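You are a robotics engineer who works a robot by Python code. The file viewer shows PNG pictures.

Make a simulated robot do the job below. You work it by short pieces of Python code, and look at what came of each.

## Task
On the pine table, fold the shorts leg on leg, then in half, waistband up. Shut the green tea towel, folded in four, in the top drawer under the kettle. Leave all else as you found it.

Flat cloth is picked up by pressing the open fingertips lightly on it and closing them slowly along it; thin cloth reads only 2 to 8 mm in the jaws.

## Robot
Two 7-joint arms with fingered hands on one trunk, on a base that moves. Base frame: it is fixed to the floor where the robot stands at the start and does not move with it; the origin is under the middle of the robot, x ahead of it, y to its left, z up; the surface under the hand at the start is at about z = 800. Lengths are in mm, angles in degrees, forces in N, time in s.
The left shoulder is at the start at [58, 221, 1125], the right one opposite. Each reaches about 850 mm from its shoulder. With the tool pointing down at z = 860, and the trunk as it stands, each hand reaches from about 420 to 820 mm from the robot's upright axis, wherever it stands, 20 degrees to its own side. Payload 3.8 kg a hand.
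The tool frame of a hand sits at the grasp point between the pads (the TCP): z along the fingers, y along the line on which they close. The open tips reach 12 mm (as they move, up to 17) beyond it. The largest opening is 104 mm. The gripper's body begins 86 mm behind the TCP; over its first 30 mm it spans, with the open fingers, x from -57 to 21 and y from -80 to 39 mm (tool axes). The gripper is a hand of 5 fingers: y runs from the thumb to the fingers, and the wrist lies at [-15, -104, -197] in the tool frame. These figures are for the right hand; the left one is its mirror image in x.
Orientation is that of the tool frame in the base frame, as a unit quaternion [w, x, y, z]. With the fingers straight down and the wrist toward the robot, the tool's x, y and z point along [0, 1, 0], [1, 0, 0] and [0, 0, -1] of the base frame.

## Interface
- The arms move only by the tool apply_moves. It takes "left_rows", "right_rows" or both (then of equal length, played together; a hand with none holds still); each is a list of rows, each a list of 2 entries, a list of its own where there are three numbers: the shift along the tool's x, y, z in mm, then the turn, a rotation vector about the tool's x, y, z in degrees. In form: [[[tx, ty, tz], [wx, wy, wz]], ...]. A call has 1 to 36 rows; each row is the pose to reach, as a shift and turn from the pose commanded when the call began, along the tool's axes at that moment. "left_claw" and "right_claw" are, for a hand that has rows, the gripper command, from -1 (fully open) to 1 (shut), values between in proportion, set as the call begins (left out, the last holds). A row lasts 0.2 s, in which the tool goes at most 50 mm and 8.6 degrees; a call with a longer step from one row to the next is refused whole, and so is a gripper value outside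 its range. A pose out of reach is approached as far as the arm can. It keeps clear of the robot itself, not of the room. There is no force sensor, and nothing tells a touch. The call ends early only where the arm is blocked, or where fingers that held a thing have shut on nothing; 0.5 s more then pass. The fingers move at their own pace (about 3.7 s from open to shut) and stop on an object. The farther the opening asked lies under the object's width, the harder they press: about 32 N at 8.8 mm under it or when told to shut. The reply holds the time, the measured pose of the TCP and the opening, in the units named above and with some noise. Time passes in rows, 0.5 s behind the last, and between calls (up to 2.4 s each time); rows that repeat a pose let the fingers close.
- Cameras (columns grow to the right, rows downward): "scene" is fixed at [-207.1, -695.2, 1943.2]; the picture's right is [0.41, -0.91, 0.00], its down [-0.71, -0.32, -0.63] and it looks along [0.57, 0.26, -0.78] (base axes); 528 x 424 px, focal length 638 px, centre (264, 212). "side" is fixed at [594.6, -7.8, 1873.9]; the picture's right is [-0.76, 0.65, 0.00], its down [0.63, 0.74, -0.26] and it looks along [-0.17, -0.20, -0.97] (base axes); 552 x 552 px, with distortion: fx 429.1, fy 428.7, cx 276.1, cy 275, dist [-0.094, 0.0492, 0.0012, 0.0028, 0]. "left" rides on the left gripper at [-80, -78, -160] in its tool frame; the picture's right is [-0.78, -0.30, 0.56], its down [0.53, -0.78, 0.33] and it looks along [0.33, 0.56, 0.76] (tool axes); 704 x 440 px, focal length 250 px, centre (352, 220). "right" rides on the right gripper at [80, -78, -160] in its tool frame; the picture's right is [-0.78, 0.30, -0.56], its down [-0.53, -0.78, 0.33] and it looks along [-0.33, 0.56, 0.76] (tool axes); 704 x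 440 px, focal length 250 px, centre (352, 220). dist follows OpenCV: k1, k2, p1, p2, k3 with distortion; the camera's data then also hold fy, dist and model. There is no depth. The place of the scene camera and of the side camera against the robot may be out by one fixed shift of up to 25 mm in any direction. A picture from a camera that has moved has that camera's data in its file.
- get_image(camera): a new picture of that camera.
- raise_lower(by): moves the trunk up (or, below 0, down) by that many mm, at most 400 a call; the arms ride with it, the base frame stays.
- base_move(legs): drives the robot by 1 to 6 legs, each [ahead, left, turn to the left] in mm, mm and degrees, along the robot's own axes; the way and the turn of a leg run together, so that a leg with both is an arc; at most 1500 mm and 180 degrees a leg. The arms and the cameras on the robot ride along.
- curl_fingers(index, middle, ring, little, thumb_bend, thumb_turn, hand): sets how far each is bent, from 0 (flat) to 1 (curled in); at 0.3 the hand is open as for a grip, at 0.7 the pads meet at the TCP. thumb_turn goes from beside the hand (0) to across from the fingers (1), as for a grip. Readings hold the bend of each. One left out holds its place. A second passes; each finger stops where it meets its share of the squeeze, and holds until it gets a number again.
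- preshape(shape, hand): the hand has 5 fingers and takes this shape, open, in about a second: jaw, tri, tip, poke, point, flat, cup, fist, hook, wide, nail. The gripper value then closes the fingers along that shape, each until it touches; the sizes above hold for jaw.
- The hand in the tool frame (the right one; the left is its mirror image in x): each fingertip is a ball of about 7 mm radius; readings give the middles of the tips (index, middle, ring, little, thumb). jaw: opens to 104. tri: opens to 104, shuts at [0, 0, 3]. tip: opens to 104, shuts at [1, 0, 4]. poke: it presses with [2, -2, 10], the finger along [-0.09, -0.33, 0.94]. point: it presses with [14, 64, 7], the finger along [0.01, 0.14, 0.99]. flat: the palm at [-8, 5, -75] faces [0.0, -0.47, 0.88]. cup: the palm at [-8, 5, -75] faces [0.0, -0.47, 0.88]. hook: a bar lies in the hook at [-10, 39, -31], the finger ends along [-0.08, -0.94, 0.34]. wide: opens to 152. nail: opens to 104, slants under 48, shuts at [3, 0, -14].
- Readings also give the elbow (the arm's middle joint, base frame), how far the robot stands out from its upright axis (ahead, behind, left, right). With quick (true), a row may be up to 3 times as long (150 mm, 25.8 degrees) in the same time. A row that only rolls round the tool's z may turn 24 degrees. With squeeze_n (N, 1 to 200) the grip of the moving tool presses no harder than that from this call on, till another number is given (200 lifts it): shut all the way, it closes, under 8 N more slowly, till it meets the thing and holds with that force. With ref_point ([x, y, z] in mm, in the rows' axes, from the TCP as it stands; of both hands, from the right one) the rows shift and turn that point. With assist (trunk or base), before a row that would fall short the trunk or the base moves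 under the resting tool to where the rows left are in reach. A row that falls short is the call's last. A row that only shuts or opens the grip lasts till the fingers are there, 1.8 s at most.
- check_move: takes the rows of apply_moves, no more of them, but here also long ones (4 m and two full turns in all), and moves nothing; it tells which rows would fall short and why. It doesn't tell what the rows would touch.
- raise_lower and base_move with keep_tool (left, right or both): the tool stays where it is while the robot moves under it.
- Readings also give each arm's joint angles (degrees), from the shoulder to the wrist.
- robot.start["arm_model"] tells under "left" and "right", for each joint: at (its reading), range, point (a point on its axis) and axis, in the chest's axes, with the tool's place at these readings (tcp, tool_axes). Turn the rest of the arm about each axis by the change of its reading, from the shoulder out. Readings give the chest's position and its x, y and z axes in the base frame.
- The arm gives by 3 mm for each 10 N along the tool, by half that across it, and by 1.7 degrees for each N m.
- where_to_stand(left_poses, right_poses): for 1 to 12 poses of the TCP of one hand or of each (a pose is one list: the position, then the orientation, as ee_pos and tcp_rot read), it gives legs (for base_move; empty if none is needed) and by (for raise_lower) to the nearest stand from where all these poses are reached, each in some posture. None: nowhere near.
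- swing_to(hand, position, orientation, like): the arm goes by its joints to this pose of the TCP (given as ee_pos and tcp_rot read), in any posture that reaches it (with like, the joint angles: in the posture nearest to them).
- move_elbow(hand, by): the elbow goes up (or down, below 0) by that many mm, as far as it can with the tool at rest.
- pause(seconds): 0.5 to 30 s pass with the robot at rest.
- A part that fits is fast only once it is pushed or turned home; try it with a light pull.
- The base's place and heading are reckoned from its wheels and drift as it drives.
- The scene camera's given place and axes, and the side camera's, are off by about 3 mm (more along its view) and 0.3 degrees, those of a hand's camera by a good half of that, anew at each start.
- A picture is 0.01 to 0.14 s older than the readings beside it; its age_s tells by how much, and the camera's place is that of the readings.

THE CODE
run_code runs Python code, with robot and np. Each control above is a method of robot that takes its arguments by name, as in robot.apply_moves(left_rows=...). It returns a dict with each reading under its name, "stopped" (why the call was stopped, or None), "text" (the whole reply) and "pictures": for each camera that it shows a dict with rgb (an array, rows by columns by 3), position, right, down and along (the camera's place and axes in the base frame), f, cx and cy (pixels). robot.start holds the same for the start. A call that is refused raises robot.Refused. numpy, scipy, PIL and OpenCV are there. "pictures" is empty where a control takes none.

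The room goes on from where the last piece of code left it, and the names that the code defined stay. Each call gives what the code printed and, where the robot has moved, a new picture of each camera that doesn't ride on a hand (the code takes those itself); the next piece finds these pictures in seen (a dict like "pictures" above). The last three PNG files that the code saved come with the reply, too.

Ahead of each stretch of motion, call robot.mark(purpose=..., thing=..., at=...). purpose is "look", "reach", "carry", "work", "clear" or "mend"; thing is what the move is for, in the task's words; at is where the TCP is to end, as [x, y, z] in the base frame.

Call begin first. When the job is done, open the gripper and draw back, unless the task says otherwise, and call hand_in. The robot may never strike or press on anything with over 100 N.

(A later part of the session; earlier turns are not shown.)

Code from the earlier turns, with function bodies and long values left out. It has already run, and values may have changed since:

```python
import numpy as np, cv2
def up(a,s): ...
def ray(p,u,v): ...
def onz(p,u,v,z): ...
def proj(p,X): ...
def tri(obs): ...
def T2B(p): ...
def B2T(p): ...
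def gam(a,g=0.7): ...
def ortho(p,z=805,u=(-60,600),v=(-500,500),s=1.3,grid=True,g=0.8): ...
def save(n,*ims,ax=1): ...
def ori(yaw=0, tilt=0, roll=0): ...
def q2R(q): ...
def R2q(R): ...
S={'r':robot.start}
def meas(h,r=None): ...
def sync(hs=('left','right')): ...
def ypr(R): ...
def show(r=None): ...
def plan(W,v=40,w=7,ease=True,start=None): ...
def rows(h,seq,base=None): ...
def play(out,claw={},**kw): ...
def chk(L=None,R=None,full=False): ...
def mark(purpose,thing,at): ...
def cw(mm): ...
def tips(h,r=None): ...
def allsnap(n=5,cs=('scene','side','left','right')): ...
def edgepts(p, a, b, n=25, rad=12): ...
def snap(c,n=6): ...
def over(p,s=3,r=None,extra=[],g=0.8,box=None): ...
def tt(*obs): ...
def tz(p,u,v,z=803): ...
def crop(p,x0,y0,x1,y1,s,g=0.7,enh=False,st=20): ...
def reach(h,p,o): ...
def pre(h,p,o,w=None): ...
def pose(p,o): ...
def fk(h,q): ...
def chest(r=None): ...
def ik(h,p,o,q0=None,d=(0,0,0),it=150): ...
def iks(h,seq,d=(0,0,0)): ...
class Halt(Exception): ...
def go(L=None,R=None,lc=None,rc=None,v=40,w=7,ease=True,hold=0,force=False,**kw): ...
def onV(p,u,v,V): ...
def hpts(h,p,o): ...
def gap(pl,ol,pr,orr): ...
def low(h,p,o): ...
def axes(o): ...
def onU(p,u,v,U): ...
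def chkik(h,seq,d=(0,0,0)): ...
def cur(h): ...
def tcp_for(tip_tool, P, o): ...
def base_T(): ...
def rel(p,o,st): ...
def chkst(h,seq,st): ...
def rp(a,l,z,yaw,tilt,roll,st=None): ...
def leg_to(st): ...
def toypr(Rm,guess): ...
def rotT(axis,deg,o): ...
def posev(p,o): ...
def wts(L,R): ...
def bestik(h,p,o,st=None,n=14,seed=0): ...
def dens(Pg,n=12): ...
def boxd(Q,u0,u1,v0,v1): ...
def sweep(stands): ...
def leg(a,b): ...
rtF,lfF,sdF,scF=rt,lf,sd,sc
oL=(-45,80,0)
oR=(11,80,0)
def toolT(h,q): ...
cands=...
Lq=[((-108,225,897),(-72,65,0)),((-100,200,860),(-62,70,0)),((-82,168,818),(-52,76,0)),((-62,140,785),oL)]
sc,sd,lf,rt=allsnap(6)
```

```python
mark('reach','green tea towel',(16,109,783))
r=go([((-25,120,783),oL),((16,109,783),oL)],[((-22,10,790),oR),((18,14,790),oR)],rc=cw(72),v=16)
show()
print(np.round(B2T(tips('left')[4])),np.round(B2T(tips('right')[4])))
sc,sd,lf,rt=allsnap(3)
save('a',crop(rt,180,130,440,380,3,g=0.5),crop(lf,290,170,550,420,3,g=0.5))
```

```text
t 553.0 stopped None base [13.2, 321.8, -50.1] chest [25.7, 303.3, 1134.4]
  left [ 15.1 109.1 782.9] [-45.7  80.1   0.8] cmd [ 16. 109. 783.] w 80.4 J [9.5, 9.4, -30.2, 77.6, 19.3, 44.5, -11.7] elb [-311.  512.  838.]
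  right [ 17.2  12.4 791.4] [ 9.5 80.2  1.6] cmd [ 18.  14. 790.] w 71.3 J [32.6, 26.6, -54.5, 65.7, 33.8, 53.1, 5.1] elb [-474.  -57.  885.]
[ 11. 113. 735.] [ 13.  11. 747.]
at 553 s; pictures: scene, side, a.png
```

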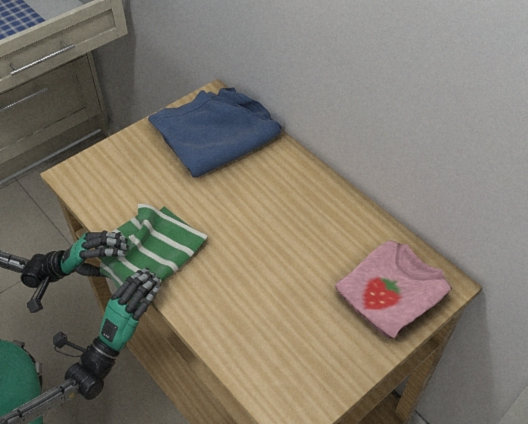

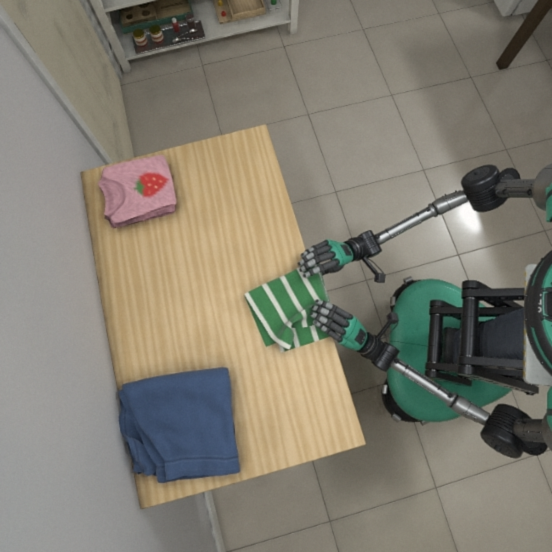

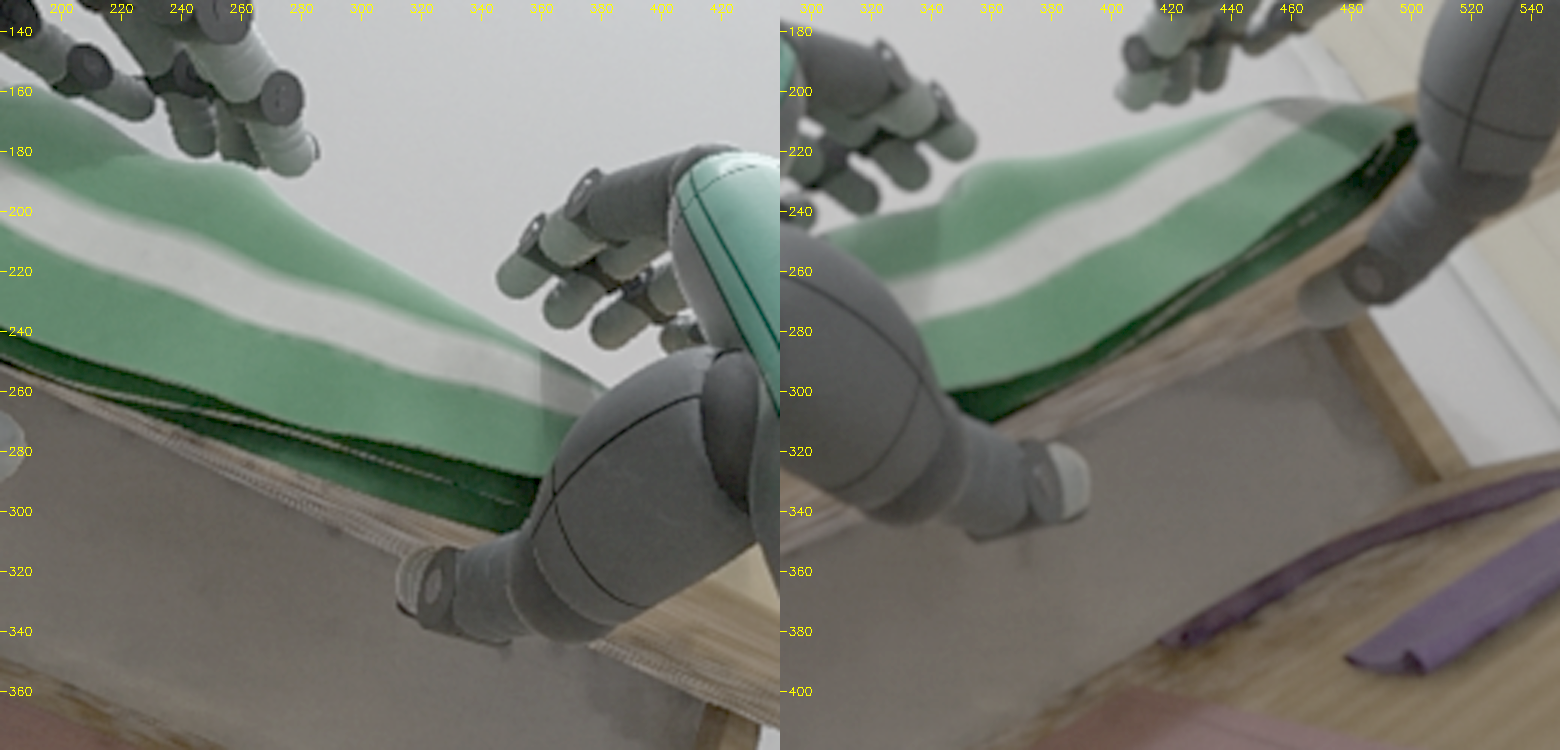

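```python
mark('reach','green tea towel',(-11,112,818))
r=go([((14,109,796),oL),((-1,110,812),oL),((-11,112,817),oL)],[((16,14,801),oR),((2,13,813),oR),((-5,13,817),oR)],v=9)
r=go([((-11,112,822),oL)],[((-5,13,824),oR)],lc=cw(18),rc=cw(18),v=0.7,ease=False)
show()
print(np.round(B2T(tips('left')[4])),np.round(B2T(tips('right')[4])))
sc,sd,lf,rt=allsnap(4)
save('a',crop(rt,160,130,440,380,3,g=0.5),crop(lf,290,170,550,420,3,g=0.5))
save('b',ortho(sd,805,u=(-80,260),v=(-80,260),s=2.6))
```

```text
t 558.5 stopped None base [13.2, 321.8, -50.1] chest [25.7, 303.2, 1134.4]
  left [-11.4 111.2 821.9] [-45.7  80.1   0.8] cmd [-11. 112. 822.] w 15.7 J [2.9, 10.0, -28.9, 90.9, 19.5, 37.6, -15.5] elb [-340.  530.  837.]
  right [ -5.8  11.3 824.7] [ 9.5 80.2  1.6] cmd [ -5.  13. 824.] w 18.4 J [27.7, 33.3, -50.9, 79.6, 36.1, 47.4, 2.0] elb [-509.  -76.  891.]
[-11. 111. 804.] [ -6.  12. 807.]
at 559 s; pictures: scene, side, a.png, b.png
```

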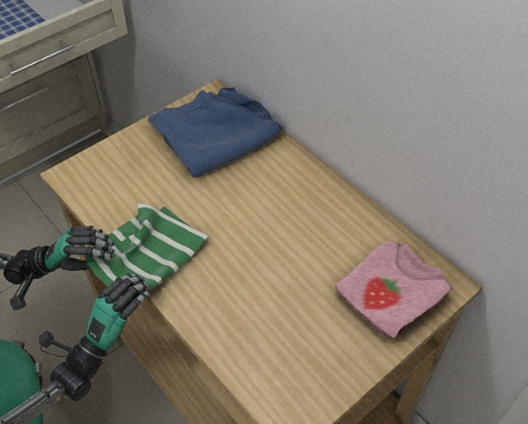

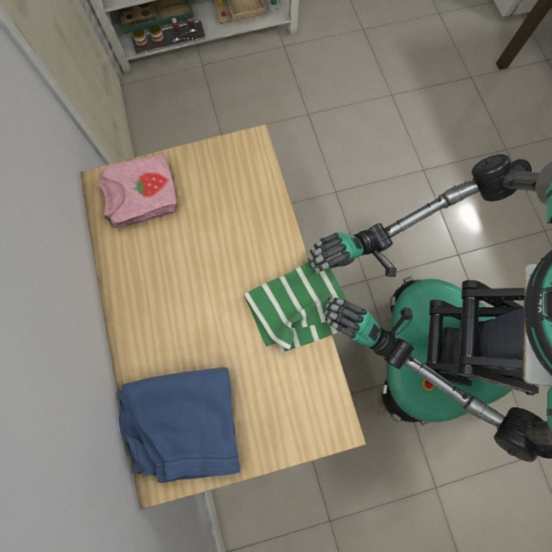

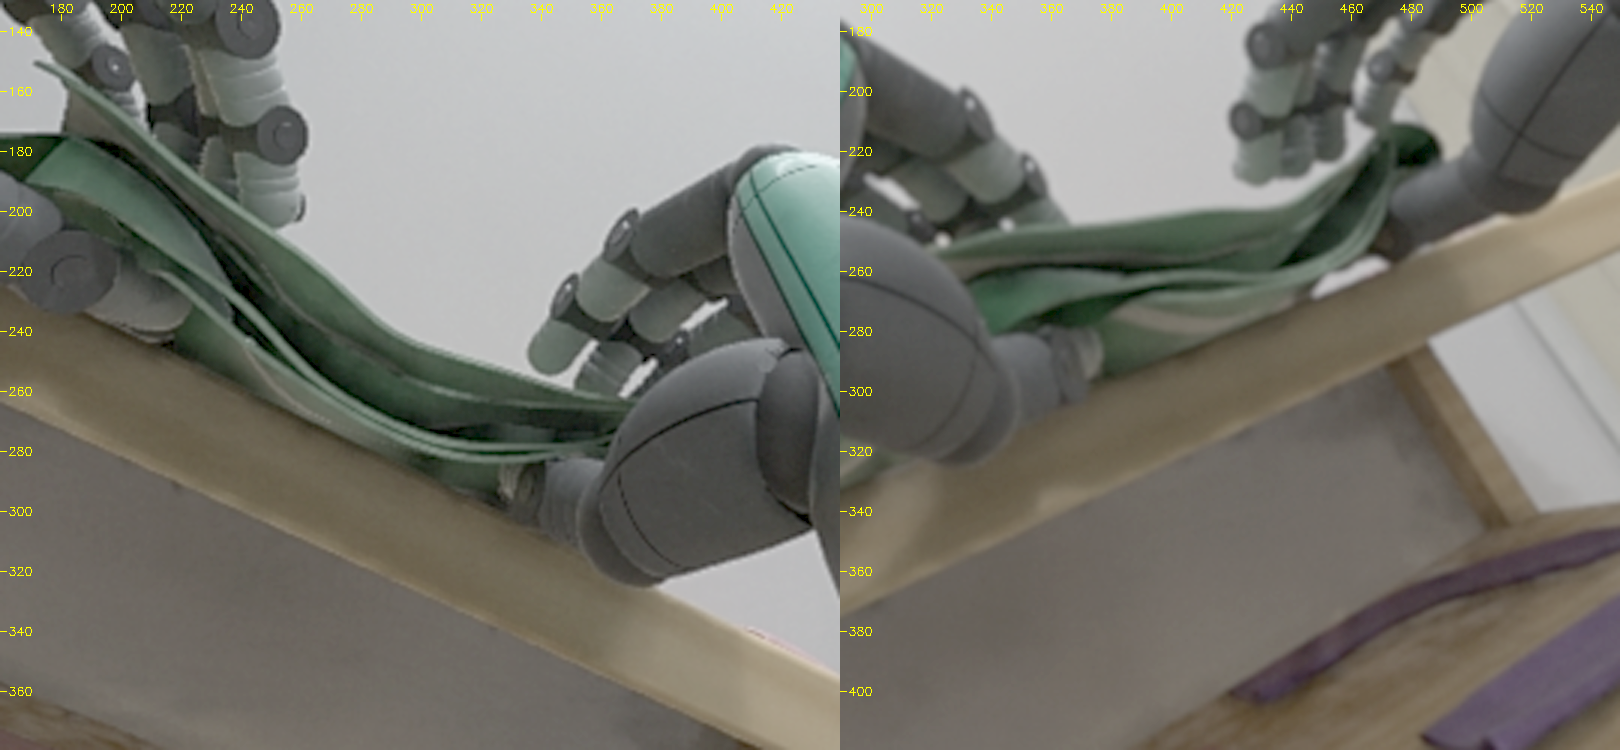

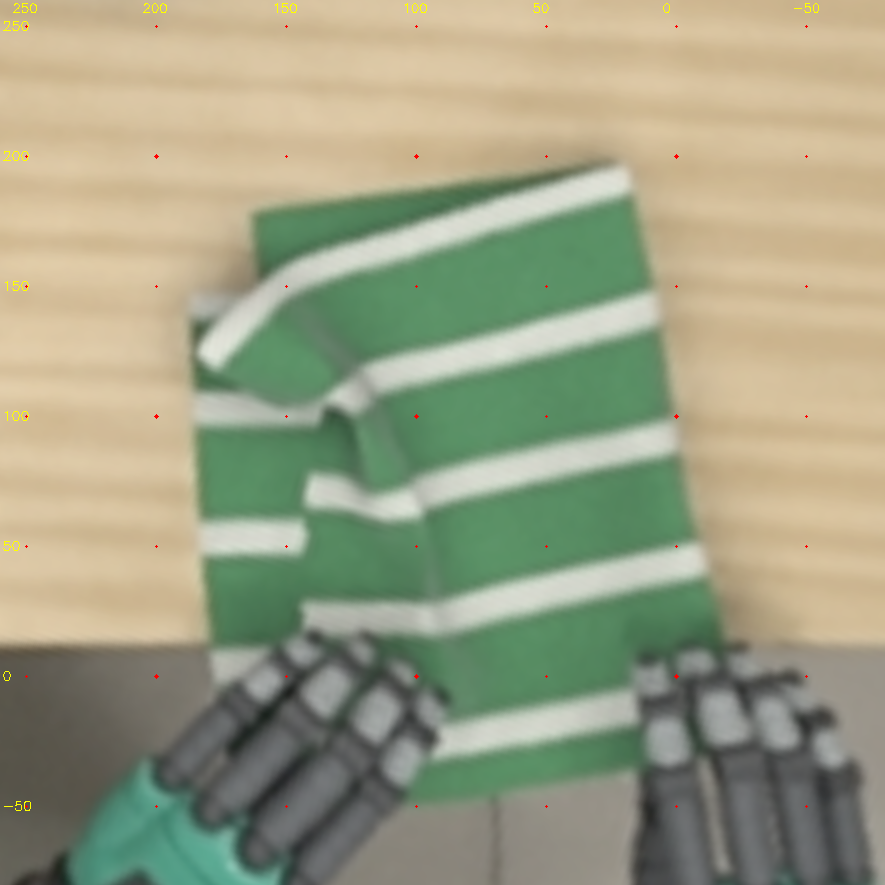

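```python
mark('reach','green tea towel',(-11,112,820))
r=go([((-11,112,819),oL)],[((-5,13,821),oR)],lc=1,rc=1,v=1,ease=False,hold=2)
show()
sc,sd,lf,rt=allsnap(4)
save('a',crop(rt,160,130,440,380,3,g=0.5),crop(lf,290,170,550,420,3,g=0.5))
# rigid pitch of both pinches about the line between them
for a_ in (30,50,70,80):
    print(a_,rotT((0,1,0),a_,oL),rotT((0,1,0),a_,oR))
```

```text
t 560.0 stopped None base [13.2, 321.8, -50.1] chest [25.7, 303.2, 1134.4]
  left [-11.9 111.3 819.3] [-45.3  80.    0.5] cmd [-11. 112. 819.] w 0.0 J [3.1, 9.9, -29.0, 90.3, 19.4, 38.1, -15.4] elb [-339.  529.  837.]
  right [ -5.7  11.4 821.5] [ 9.5 80.2  1.6] cmd [ -5.  13. 821.] w 0.0 J [27.9, 33.0, -51.1, 78.8, 35.9, 47.9, 2.2] elb [-509.  -75.  890.]
30 (np.float64(-11.6), np.float64(52.3), np.float64(-35.3)) (np.float64(3.0), np.float64(50.1), np.float64(8.6))
50 (np.float64(-8.4), np.float64(32.6), np.float64(-40.0)) (np.float64(2.2), np.float64(30.2), np.float64(9.7))
70 (np.float64(-7.2), np.float64(12.8), np.float64(-43.0)) (np.float64(1.9), np.float64(10.2), np.float64(10.5))
80 (np.float64(-7.1), np.float64(2.9), np.float64(-44.2)) (np.float64(1.9), np.float64(0.2), np.float64(10.8))
at 561 s; pictures: scene, side, a.png
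```

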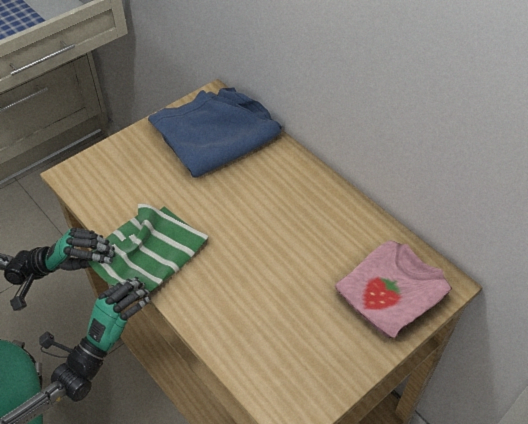

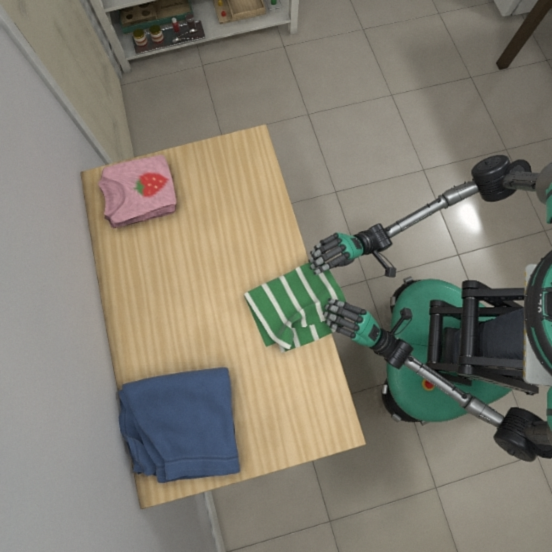

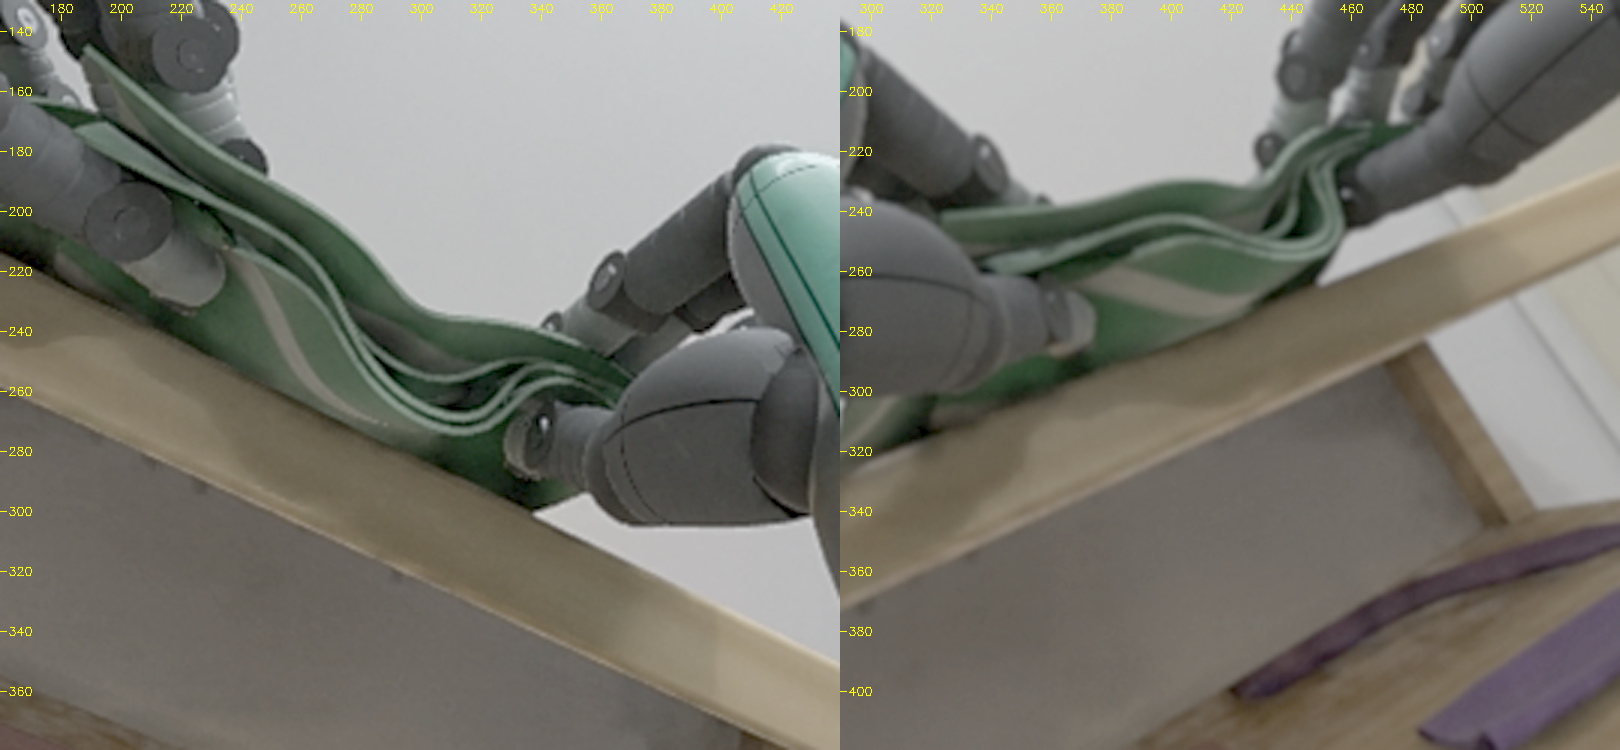

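```python
def pair(c,yaw,pitch,span=107):
    # c: middle of the two pinches, yaw: direction in which the towel lay away from the hands
    a=np.radians(yaw); lft=np.array([-np.sin(a),np.cos(a),0.])
    o1=rotT((0,1,0),pitch,oL) if pitch>5 else oL; o2=rotT((0,1,0),pitch,oR) if pitch>5 else oR
    c=np.array(c,float)
    return (tuple(np.round(c+lft*span/2,1)),(float(o1[0]+yaw),float(o1[1]),float(o1[2]))),(tuple(np.round(c-lft*span/2,1)),(float(o2[0]+yaw),float(o2[1]),float(o2[2])))
def gopair(ws,**kw):
    W=[pair(*w) for w in ws]
    return go([w[0] for w in W],[w[1] for w in W],**kw)
def chkpair(ws,st=None,n=5):
    for w in ws:
        l_,r_=pair(*w); print(w,'L',bestik('left',*l_,st,n=n),'R',bestik('right',*r_,st,n=n),gap(np.array(l_[0]),l_[1],np.array(r_[0]),r_[1]))
ws=[((12,62,890),3,22,104),((40,60,985),3,42,107),((30,58,1095),3,45,107)]
chkpair(ws)
mark('carry','green tea towel',(30,58,1095))
r=gopair(ws,v=26,w=6)
show()
sc,sd,lf,rt=allsnap(4)
save('b',rt['rgb'],lf['rgb'],ax=0)
save('a',crop(sc,0,100,220,330,4))
```

```text
((12, 62, 890), 3, 22, 104) L ([36, 40, -67, 114, -66, -55, 117], 0.0, 26) R ([33, 44, -45, 103, 67, 7, -16], 0.0, 37) (73, 'idx', 'idx')
((40, 60, 985), 3, 42, 107) L ([53, 45, -61, 126, -17, -61, 102], 0.0, 14) R ([60, 46, -51, 107, 47, -30, 27], 0.0, 33) (76, 'idx', 'idx')
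((30, 58, 1095), 3, 45, 107) L ([92, 49, -79, 130, 10, -70, 110], 0.0, 10) R ([74, 46, -49, 107, 60, -45, 26], 0.0, 33) (76, 'idx', 'idx')
Traceback (most recent call last):
  File "code213", line 16, in <module>
    r=gopair(ws,v=26,w=6)
  File "code213", line 9, in gopair
    return go([w[0] for w in W],[w[1] for w in W],**kw)
  File "code69", line 14, in go
    if 'short' in t: raise Halt('not moved: '+t[:500])
                     ^^^^^^^^^^^^^^^^^^^^^^^^^^^^^^^^^
Halt: not moved: left hand would fall short: row 10, 11, 12, 13 (row 10: joint 5 at its end (1 is at the shoulder); short by 27.0 mm and 1.0 degrees; another posture of the arm reaches the last pose; with assist the robot looks for a place from which the rows are in reach)
left fingertips at the last pose, as now bent (base frame): [[401.0, -100.0, 1100.0], [414.0, -92.0, 1090.0], [423.0, -78.0, 1082.0], [432.0, -61.0, 1083.0], [396.0, -90.0, 1087.0]]
right fingertips at the last pose, as now bent (base frame):
at 561 s; pictures: scene, side
```

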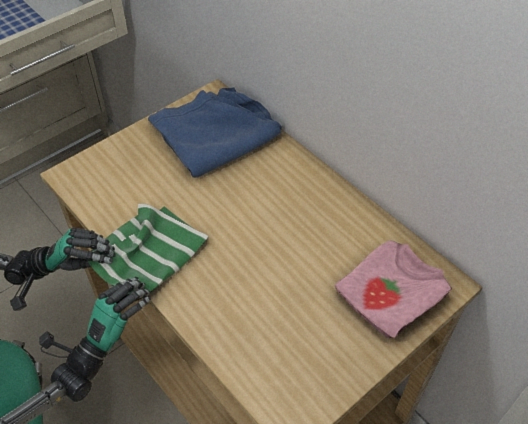

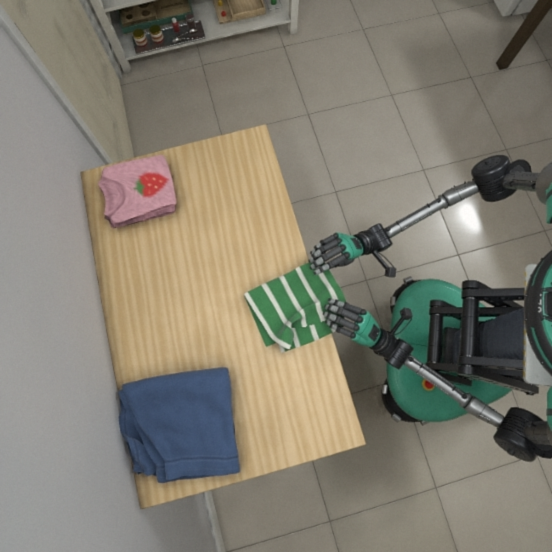

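```python
def chkp(ws):
    W=[pair(*w) for w in ws]
    import io,contextlib
    b=io.StringIO()
    with contextlib.redirect_stdout(b): chk([w[0] for w in W],[w[1] for w in W])
    return [l[:170] for l in b.getvalue().split('\n') if l and 'fingertips' not in l]
for y1 in (-6,-12,-18,-24):
    ws=[((5,62,860),y1*0.8,14,103),((22,62,910),y1,30,105),((45,60,990),y1/2,45,107),((40,58,1095),3,45,107)]
    print(y1,chkp(ws))
```

```text
-6 ['left 10 every row is in reach', 'right 10 every row is in reach']
-12 ['left 11 every row is in reach', 'right 11 every row is in reach']
-18 ['left 12 every row is in reach', 'right 12 every row is in reach']
-24 ['left 12 every row is in reach', 'right 12 every row is in reach']
at 561 s; pictures: scene, side
```

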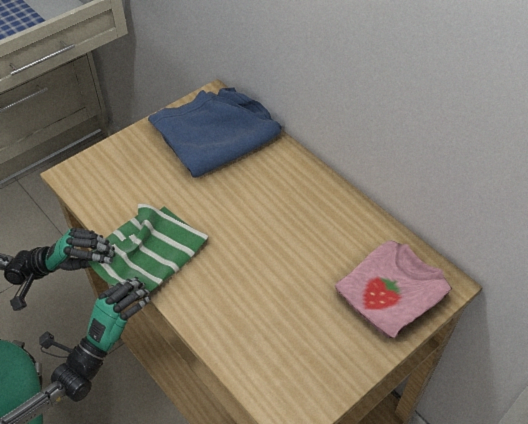

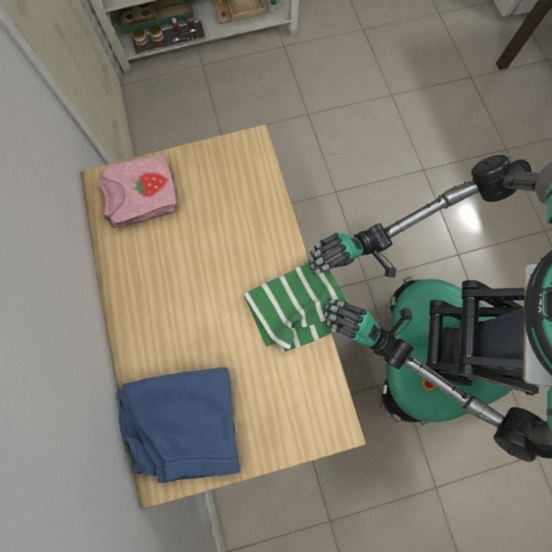

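```python
ST=(-200,660,58)
def asnow(w,st=ST):
    p,o=rel(w[0],(w[1],0,0),st); return (p,o[0],w[2],w[3])
later=[asnow(((245,1172,985),90,68,107)),asnow(((245,1015,805),90,68,107))]
print(later)
for y1 in (-6,-10,-14,-18):
    ws=[((5,62,860),y1*0.8,14,103),((22,62,910),y1,30,105),((45,60,990),y1/2,45,107),((40,58,1095),3,45,107)]
    print(y1,chkp(ws+later))
```

```text
[((61, -61, 985), 7, 68, 107), ((-95, -79, 805), 7, 68, 107)]
-6 ['left 23 every row is in reach', 'right 23 every row is in reach']
-10 ['left 24 every row is in reach', 'right 24 every row is in reach']
-14 ['left 24 every row is in reach', 'right 24 every row is in reach']
-18 ['left 25 every row is in reach', 'right 25 every row is in reach']
at 561 s; pictures: scene, side
```

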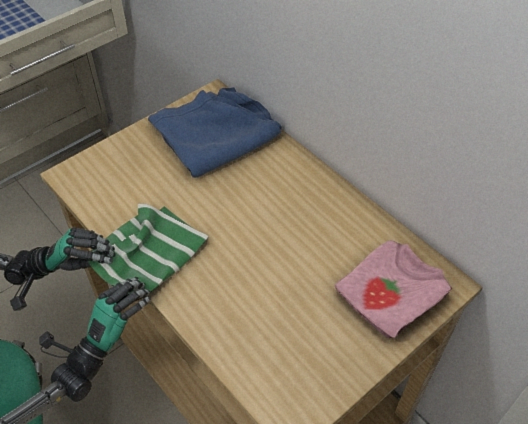

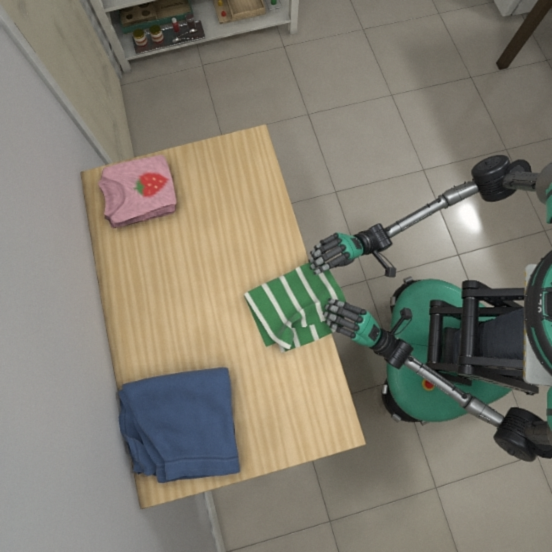

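```python
y1=-13
ws=[((5,62,860),y1*0.8,14,103),((22,62,910),y1,30,105),((45,60,990),y1/2,45,107),((40,58,1095),3,45,107)]
mark('carry','green tea towel',(40,58,1095))
r=gopair(ws,v=26,w=5)
show()
sc,sd,lf,rt=allsnap(4)
save('b',rt['rgb'],lf['rgb'],ax=0)
save('a',crop(sc,0,100,220,330,4))
```

```text
t 564.4 stopped None base [13.2, 321.8, -50.1] chest [25.8, 303.2, 1134.7]
  left [  36.3  110.6 1095.5] [ -6.1  37.8 -38.8] cmd [  37.2  111.4 1095. ] w 0.0 J [36.4, 5.9, -23.5, 128.2, -6.0, -70.6, 48.2] elb [-199.  442.  881.]
  right [  41.7    3.1 1095.9] [ 5.4 35.4  9.9] cmd [  42.8    4.6 1095. ] w 0.0 J [53.5, 13.0, -13.0, 105.2, 43.8, -71.2, 1.0] elb [-365.  -54.  943.]
at 566 s; pictures: scene, side, b.png, a.png
```

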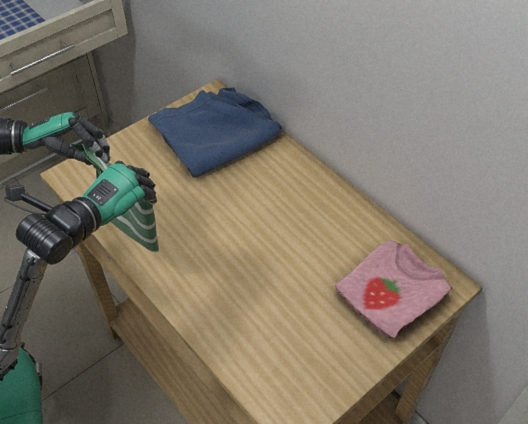

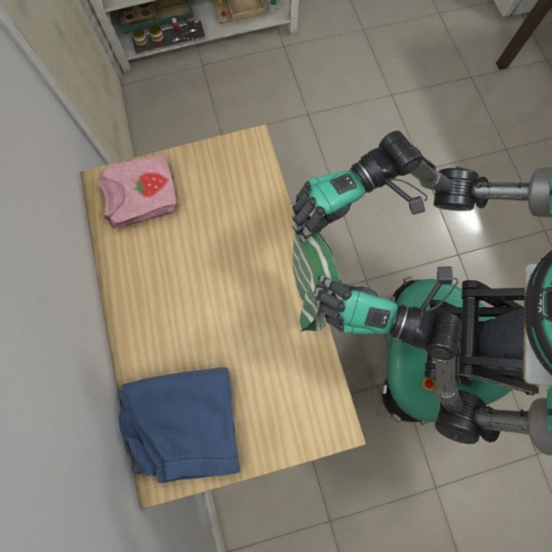

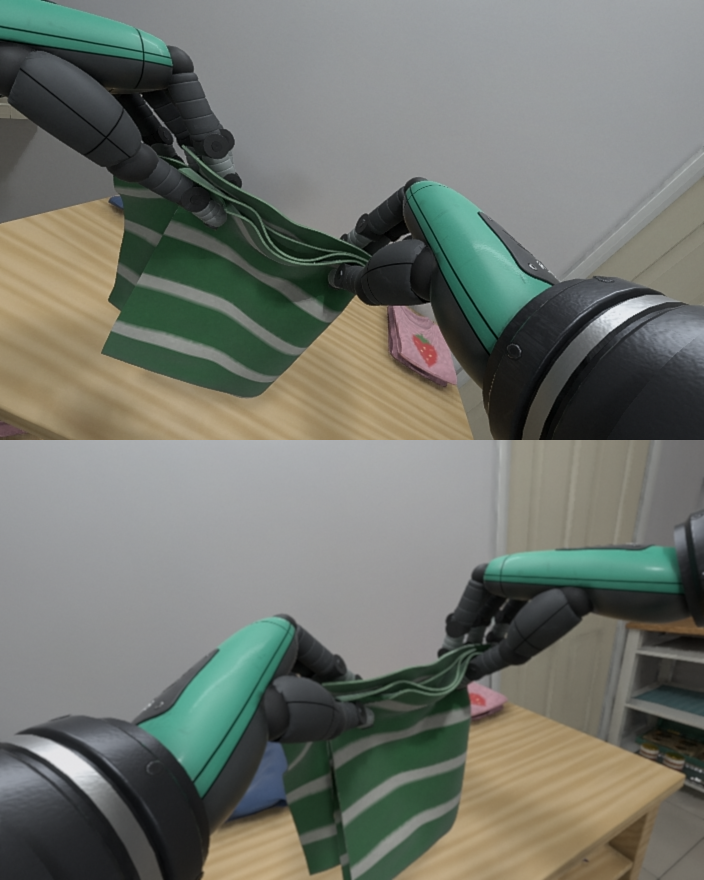

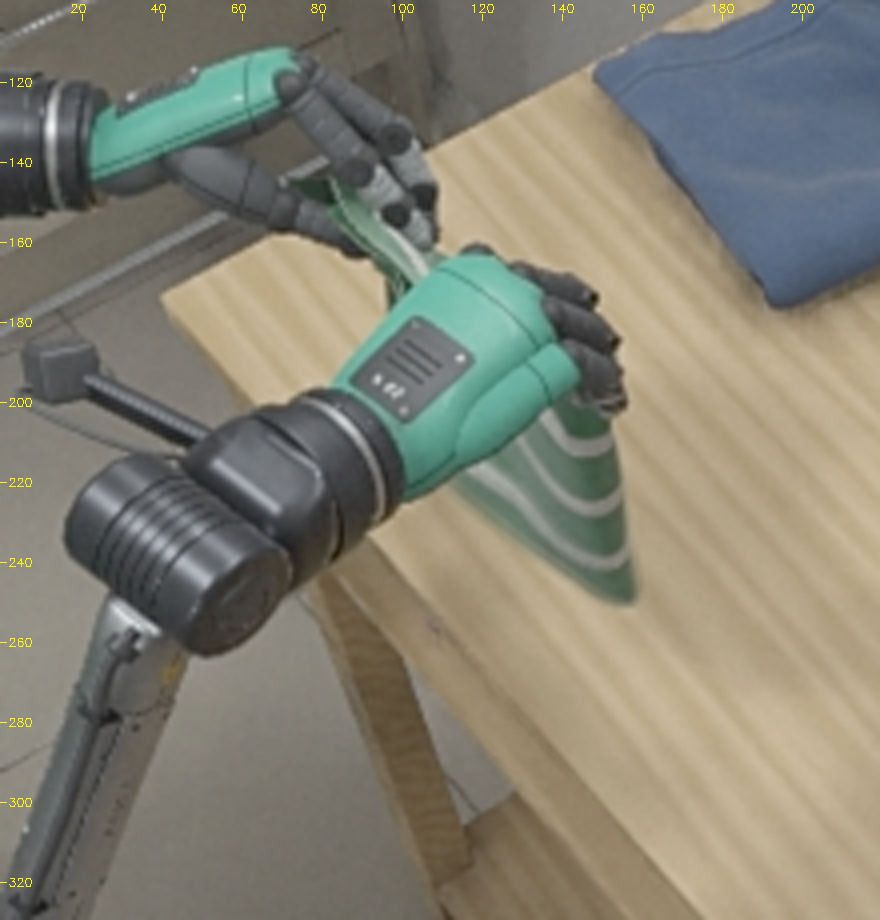

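```python
save('a',crop(rt,80,130,400,420,3),crop(lf,260,190,500,440,3.48))
print('fold corner',tt((rt,262,393),(lf,459,368),(sc,157.5,249)))
print('flap corner',tt((rt,108,301),(lf,308,434)))
save('b',crop(sd,270,210,370,350,7))
```

```text
fold corner (array([ 5.590e+01, -8.000e-01,  9.137e+02]), [6.6, 1.5, 7.3])
flap corner (array([ 62.4, 179.1, 919.4]), [1.6, 1.6])
at 566 s; pictures: a.png, b.png
```

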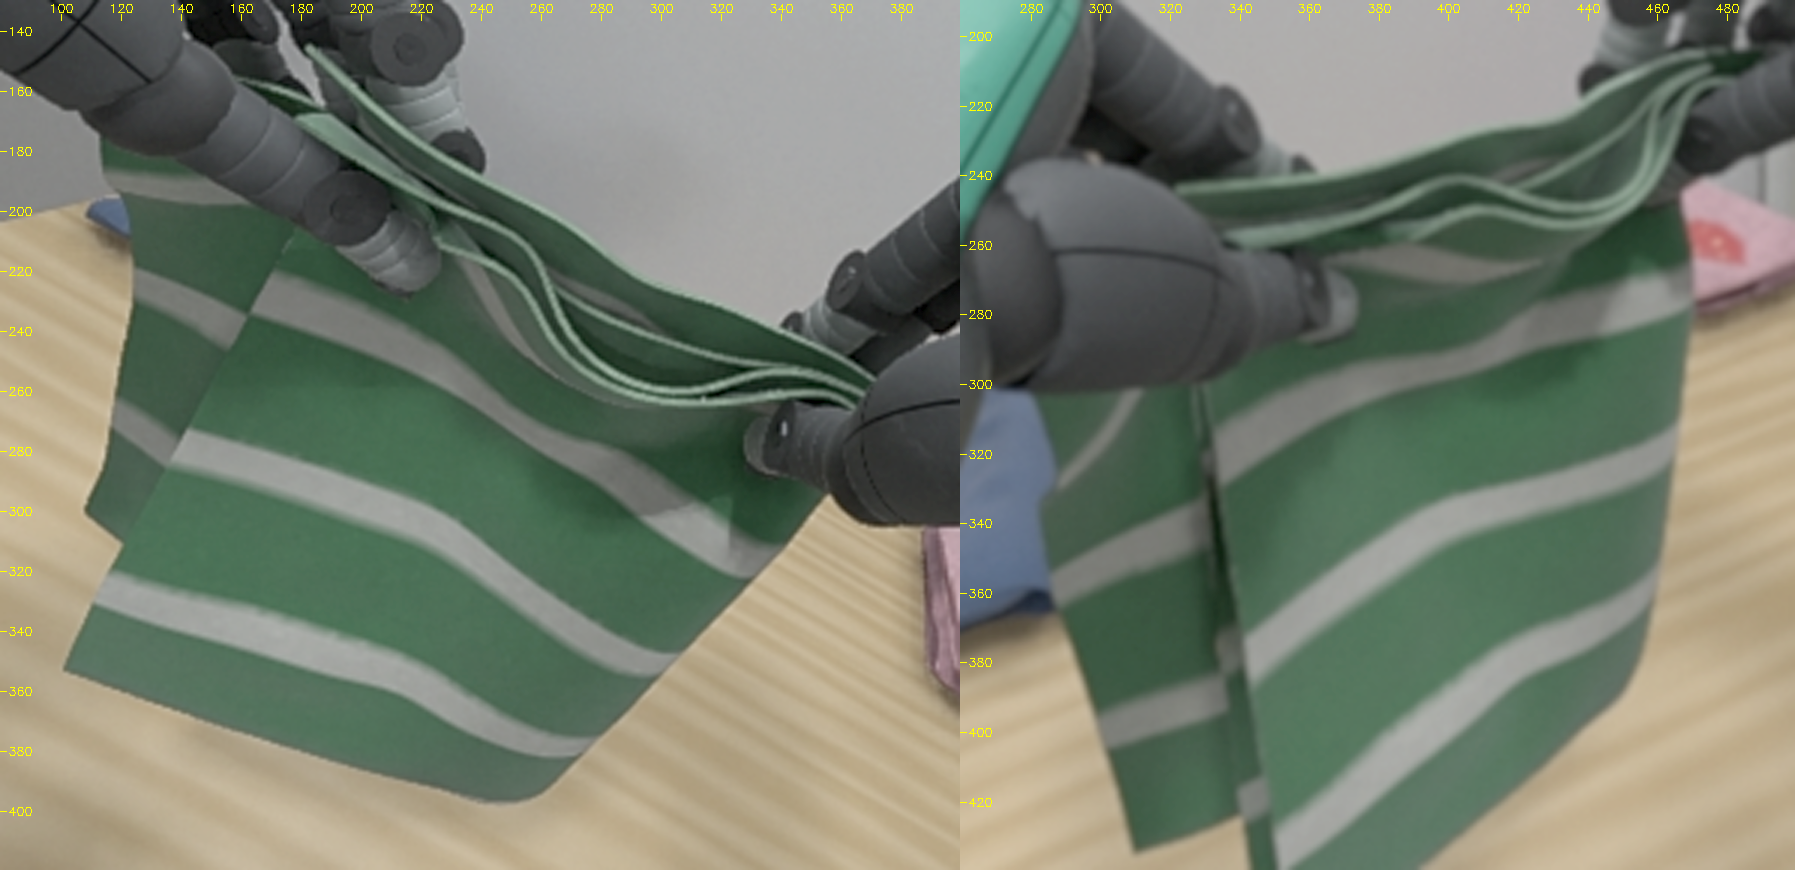

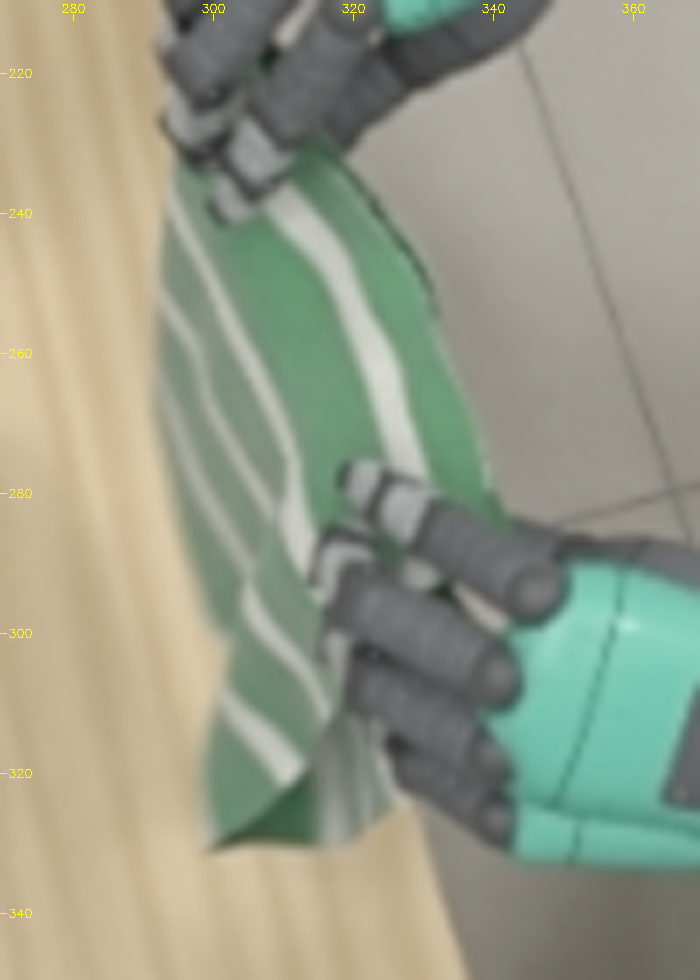

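```python
w=asnow(((238,1095,1097),90,50,109)); print(w)
print(chkp([w]+later))
mark('carry','green tea towel',(238,1095,1097))
r=gopair([w],v=28,w=5)
show()
M2=(-400,600,38)
print(sweep([tuple(base_T()),M2,ST]))
legs=[leg(base_T(),M2),leg(M2,ST)]; print(np.round(legs))
r=robot.base_move(legs=legs); S['r']=r; sync()
print(r['stopped'], base_T())
show()
sc,sd,lf,rt=allsnap(6)
rtG,lfG,scG=rt,lf,sc
save('b',rt['rgb'],lf['rgb'],ax=0)
```

```text
((-16, -63, 1097), 7, 50, 109)
['left 16 every row is in reach', 'right 16 every row is in reach']
t 567.3 stopped None base [13.2, 321.8, -50.1] chest [25.8, 303.3, 1134.7]
  left [ -24.4  -10.3 1096.5] [ -1.4  32.7 -39.9] cmd [ -22.6   -8.9 1097. ] w 0.0 J [61.5, 4.6, -52.5, 111.7, -13.6, -85.6, 81.7] elb [-130.  390.  963.]
  right [ -11.1 -118.7 1097.3] [ 9.2 30.3  9.8] cmd [  -9.4 -117.1 1097. ] w 0.0 J [56.7, 23.8, -0.9, 95.3, 62.9, -81.0, -13.7] elb [-393. -105.  969.]
[(97, 264), (62, 78)]
[[ 135.  280.   63.]
 [ 179. -109.   20.]]
None [-205.63783769  661.27166861   59.8       ]
t 572.9 stopped None base [421.0, 507.7, 35.1] chest [435.7, 515.3, 1134.8]
  left [ 165.6 1099.  1096.5] [ 83.4  32.6 -39.9] cmd [ 165.6 1099.  1096.5] w 0.0 J [61.5, 4.6, -52.3, 111.6, -13.4, -85.4, 81.6] elb [-243. 1028.  963.]
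  right [ 274.4 1101.3 1096.8] [94.  30.3  9.8] cmd [ 274.4 1101.3 1096.8] w 0.0 J [56.7, 23.8, -1.0, 95.4, 62.8, -81.0, -13.6] elb [226. 721. 969.]
at 575 s; pictures: scene, side, b.png
```

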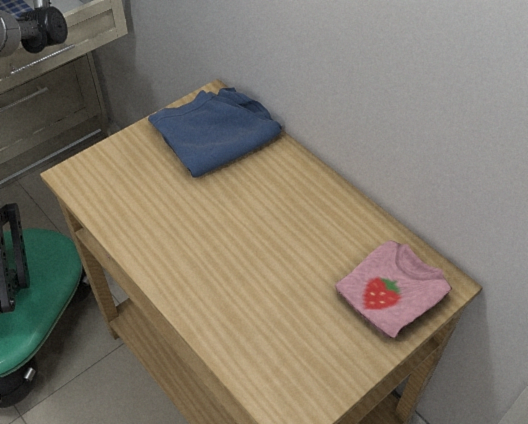

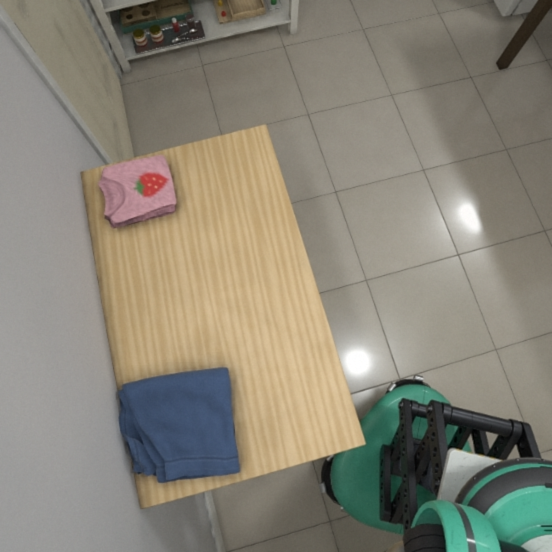

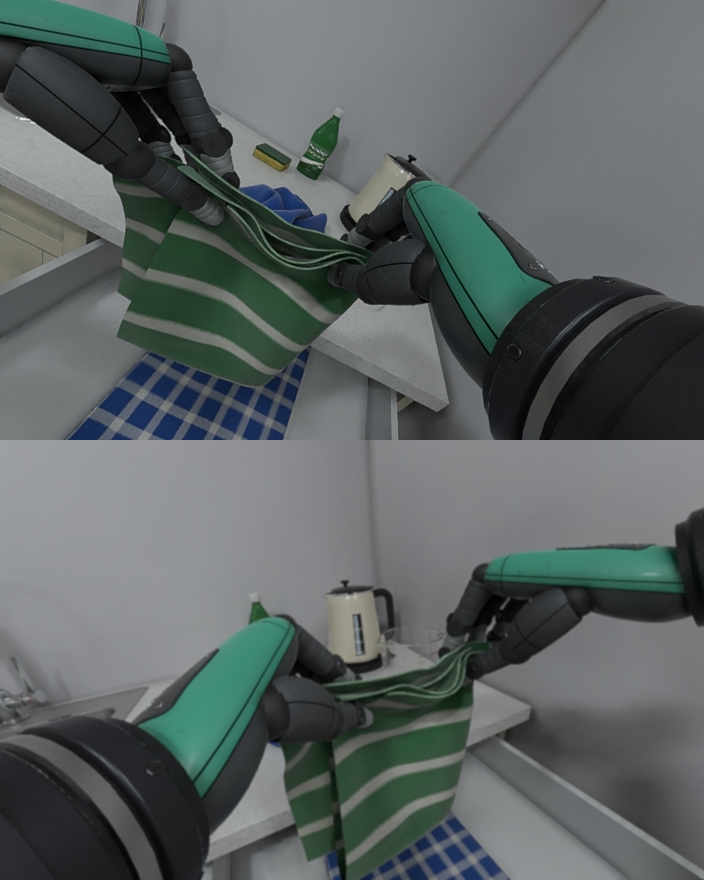

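```python
print('counter corner',tt((rt,446,404),(lf,530,267)))
print('counter lower edge rt',[np.round(tz(rt,u,v,878)) for u,v in [(0,191),(100,237),(320,350),(435,411)]])
print('counter lower edge lf',[np.round(tz(lf,u,v,878)) for u,v in [(215,417),(290,385),(475,305),(527,282)]])
print('blue left',[np.round(tz(rt,u,v,765)) for u,v in [(66,438),(147,353)]],'right',[np.round(tz(rt,u,v,765)) for u,v in [(283,438),(309,352)]],[np.round(tz(lf,u,v,765)) for u,v in [(456,378),(510,438)]])
print('left wall foot',[np.round(tz(rt,u,v,764)) for u,v in [(0,337),(115,286)]],'right wall top',[np.round(tz(rt,u,v,842)) for u,v in [(392,437),(392,395)]])
print('fold corner',tt((rt,268,383),(lf,452,372)),'flap corner',tt((rt,118,291),(lf,308,420)))
save('a',crop(rt,0,170,460,440,2.3))
save('b',crop(lf,190,220,600,440,2.5))
```

```text
counter corner (array([ 559.8, 1194.9,  902.3]), [5.5, 5.5])
counter lower edge rt [array([-118., 1194.,  878.]), array([   3., 1199.,  878.]), array([ 342., 1193.,  878.]), array([ 555., 1187.,  878.])]
counter lower edge lf [array([  -2., 1206.,  878.]), array([  91., 1203.,  878.]), array([ 417., 1196.,  878.]), array([ 549., 1194.,  878.])]
blue left [array([ 126., 1052.,  765.]), array([ 128., 1153.,  765.])] right [array([ 357., 1125.,  765.]), array([ 359., 1265.,  765.])] [array([ 355., 1168.,  765.]), array([ 356., 1069.,  765.])]
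left wall foot [array([ -13., 1108.,  764.]), array([  16., 1220.,  764.])] right wall top [array([ 495., 1145.,  842.]), array([ 498., 1205.,  842.])]
fold corner (array([ 284.7, 1113.4,  891. ]), [1.2, 1.2]) flap corner (array([ 103.1, 1114.5,  930.8]), [1.7, 1.7])
at 575 s; pictures: a.png, b.png
```

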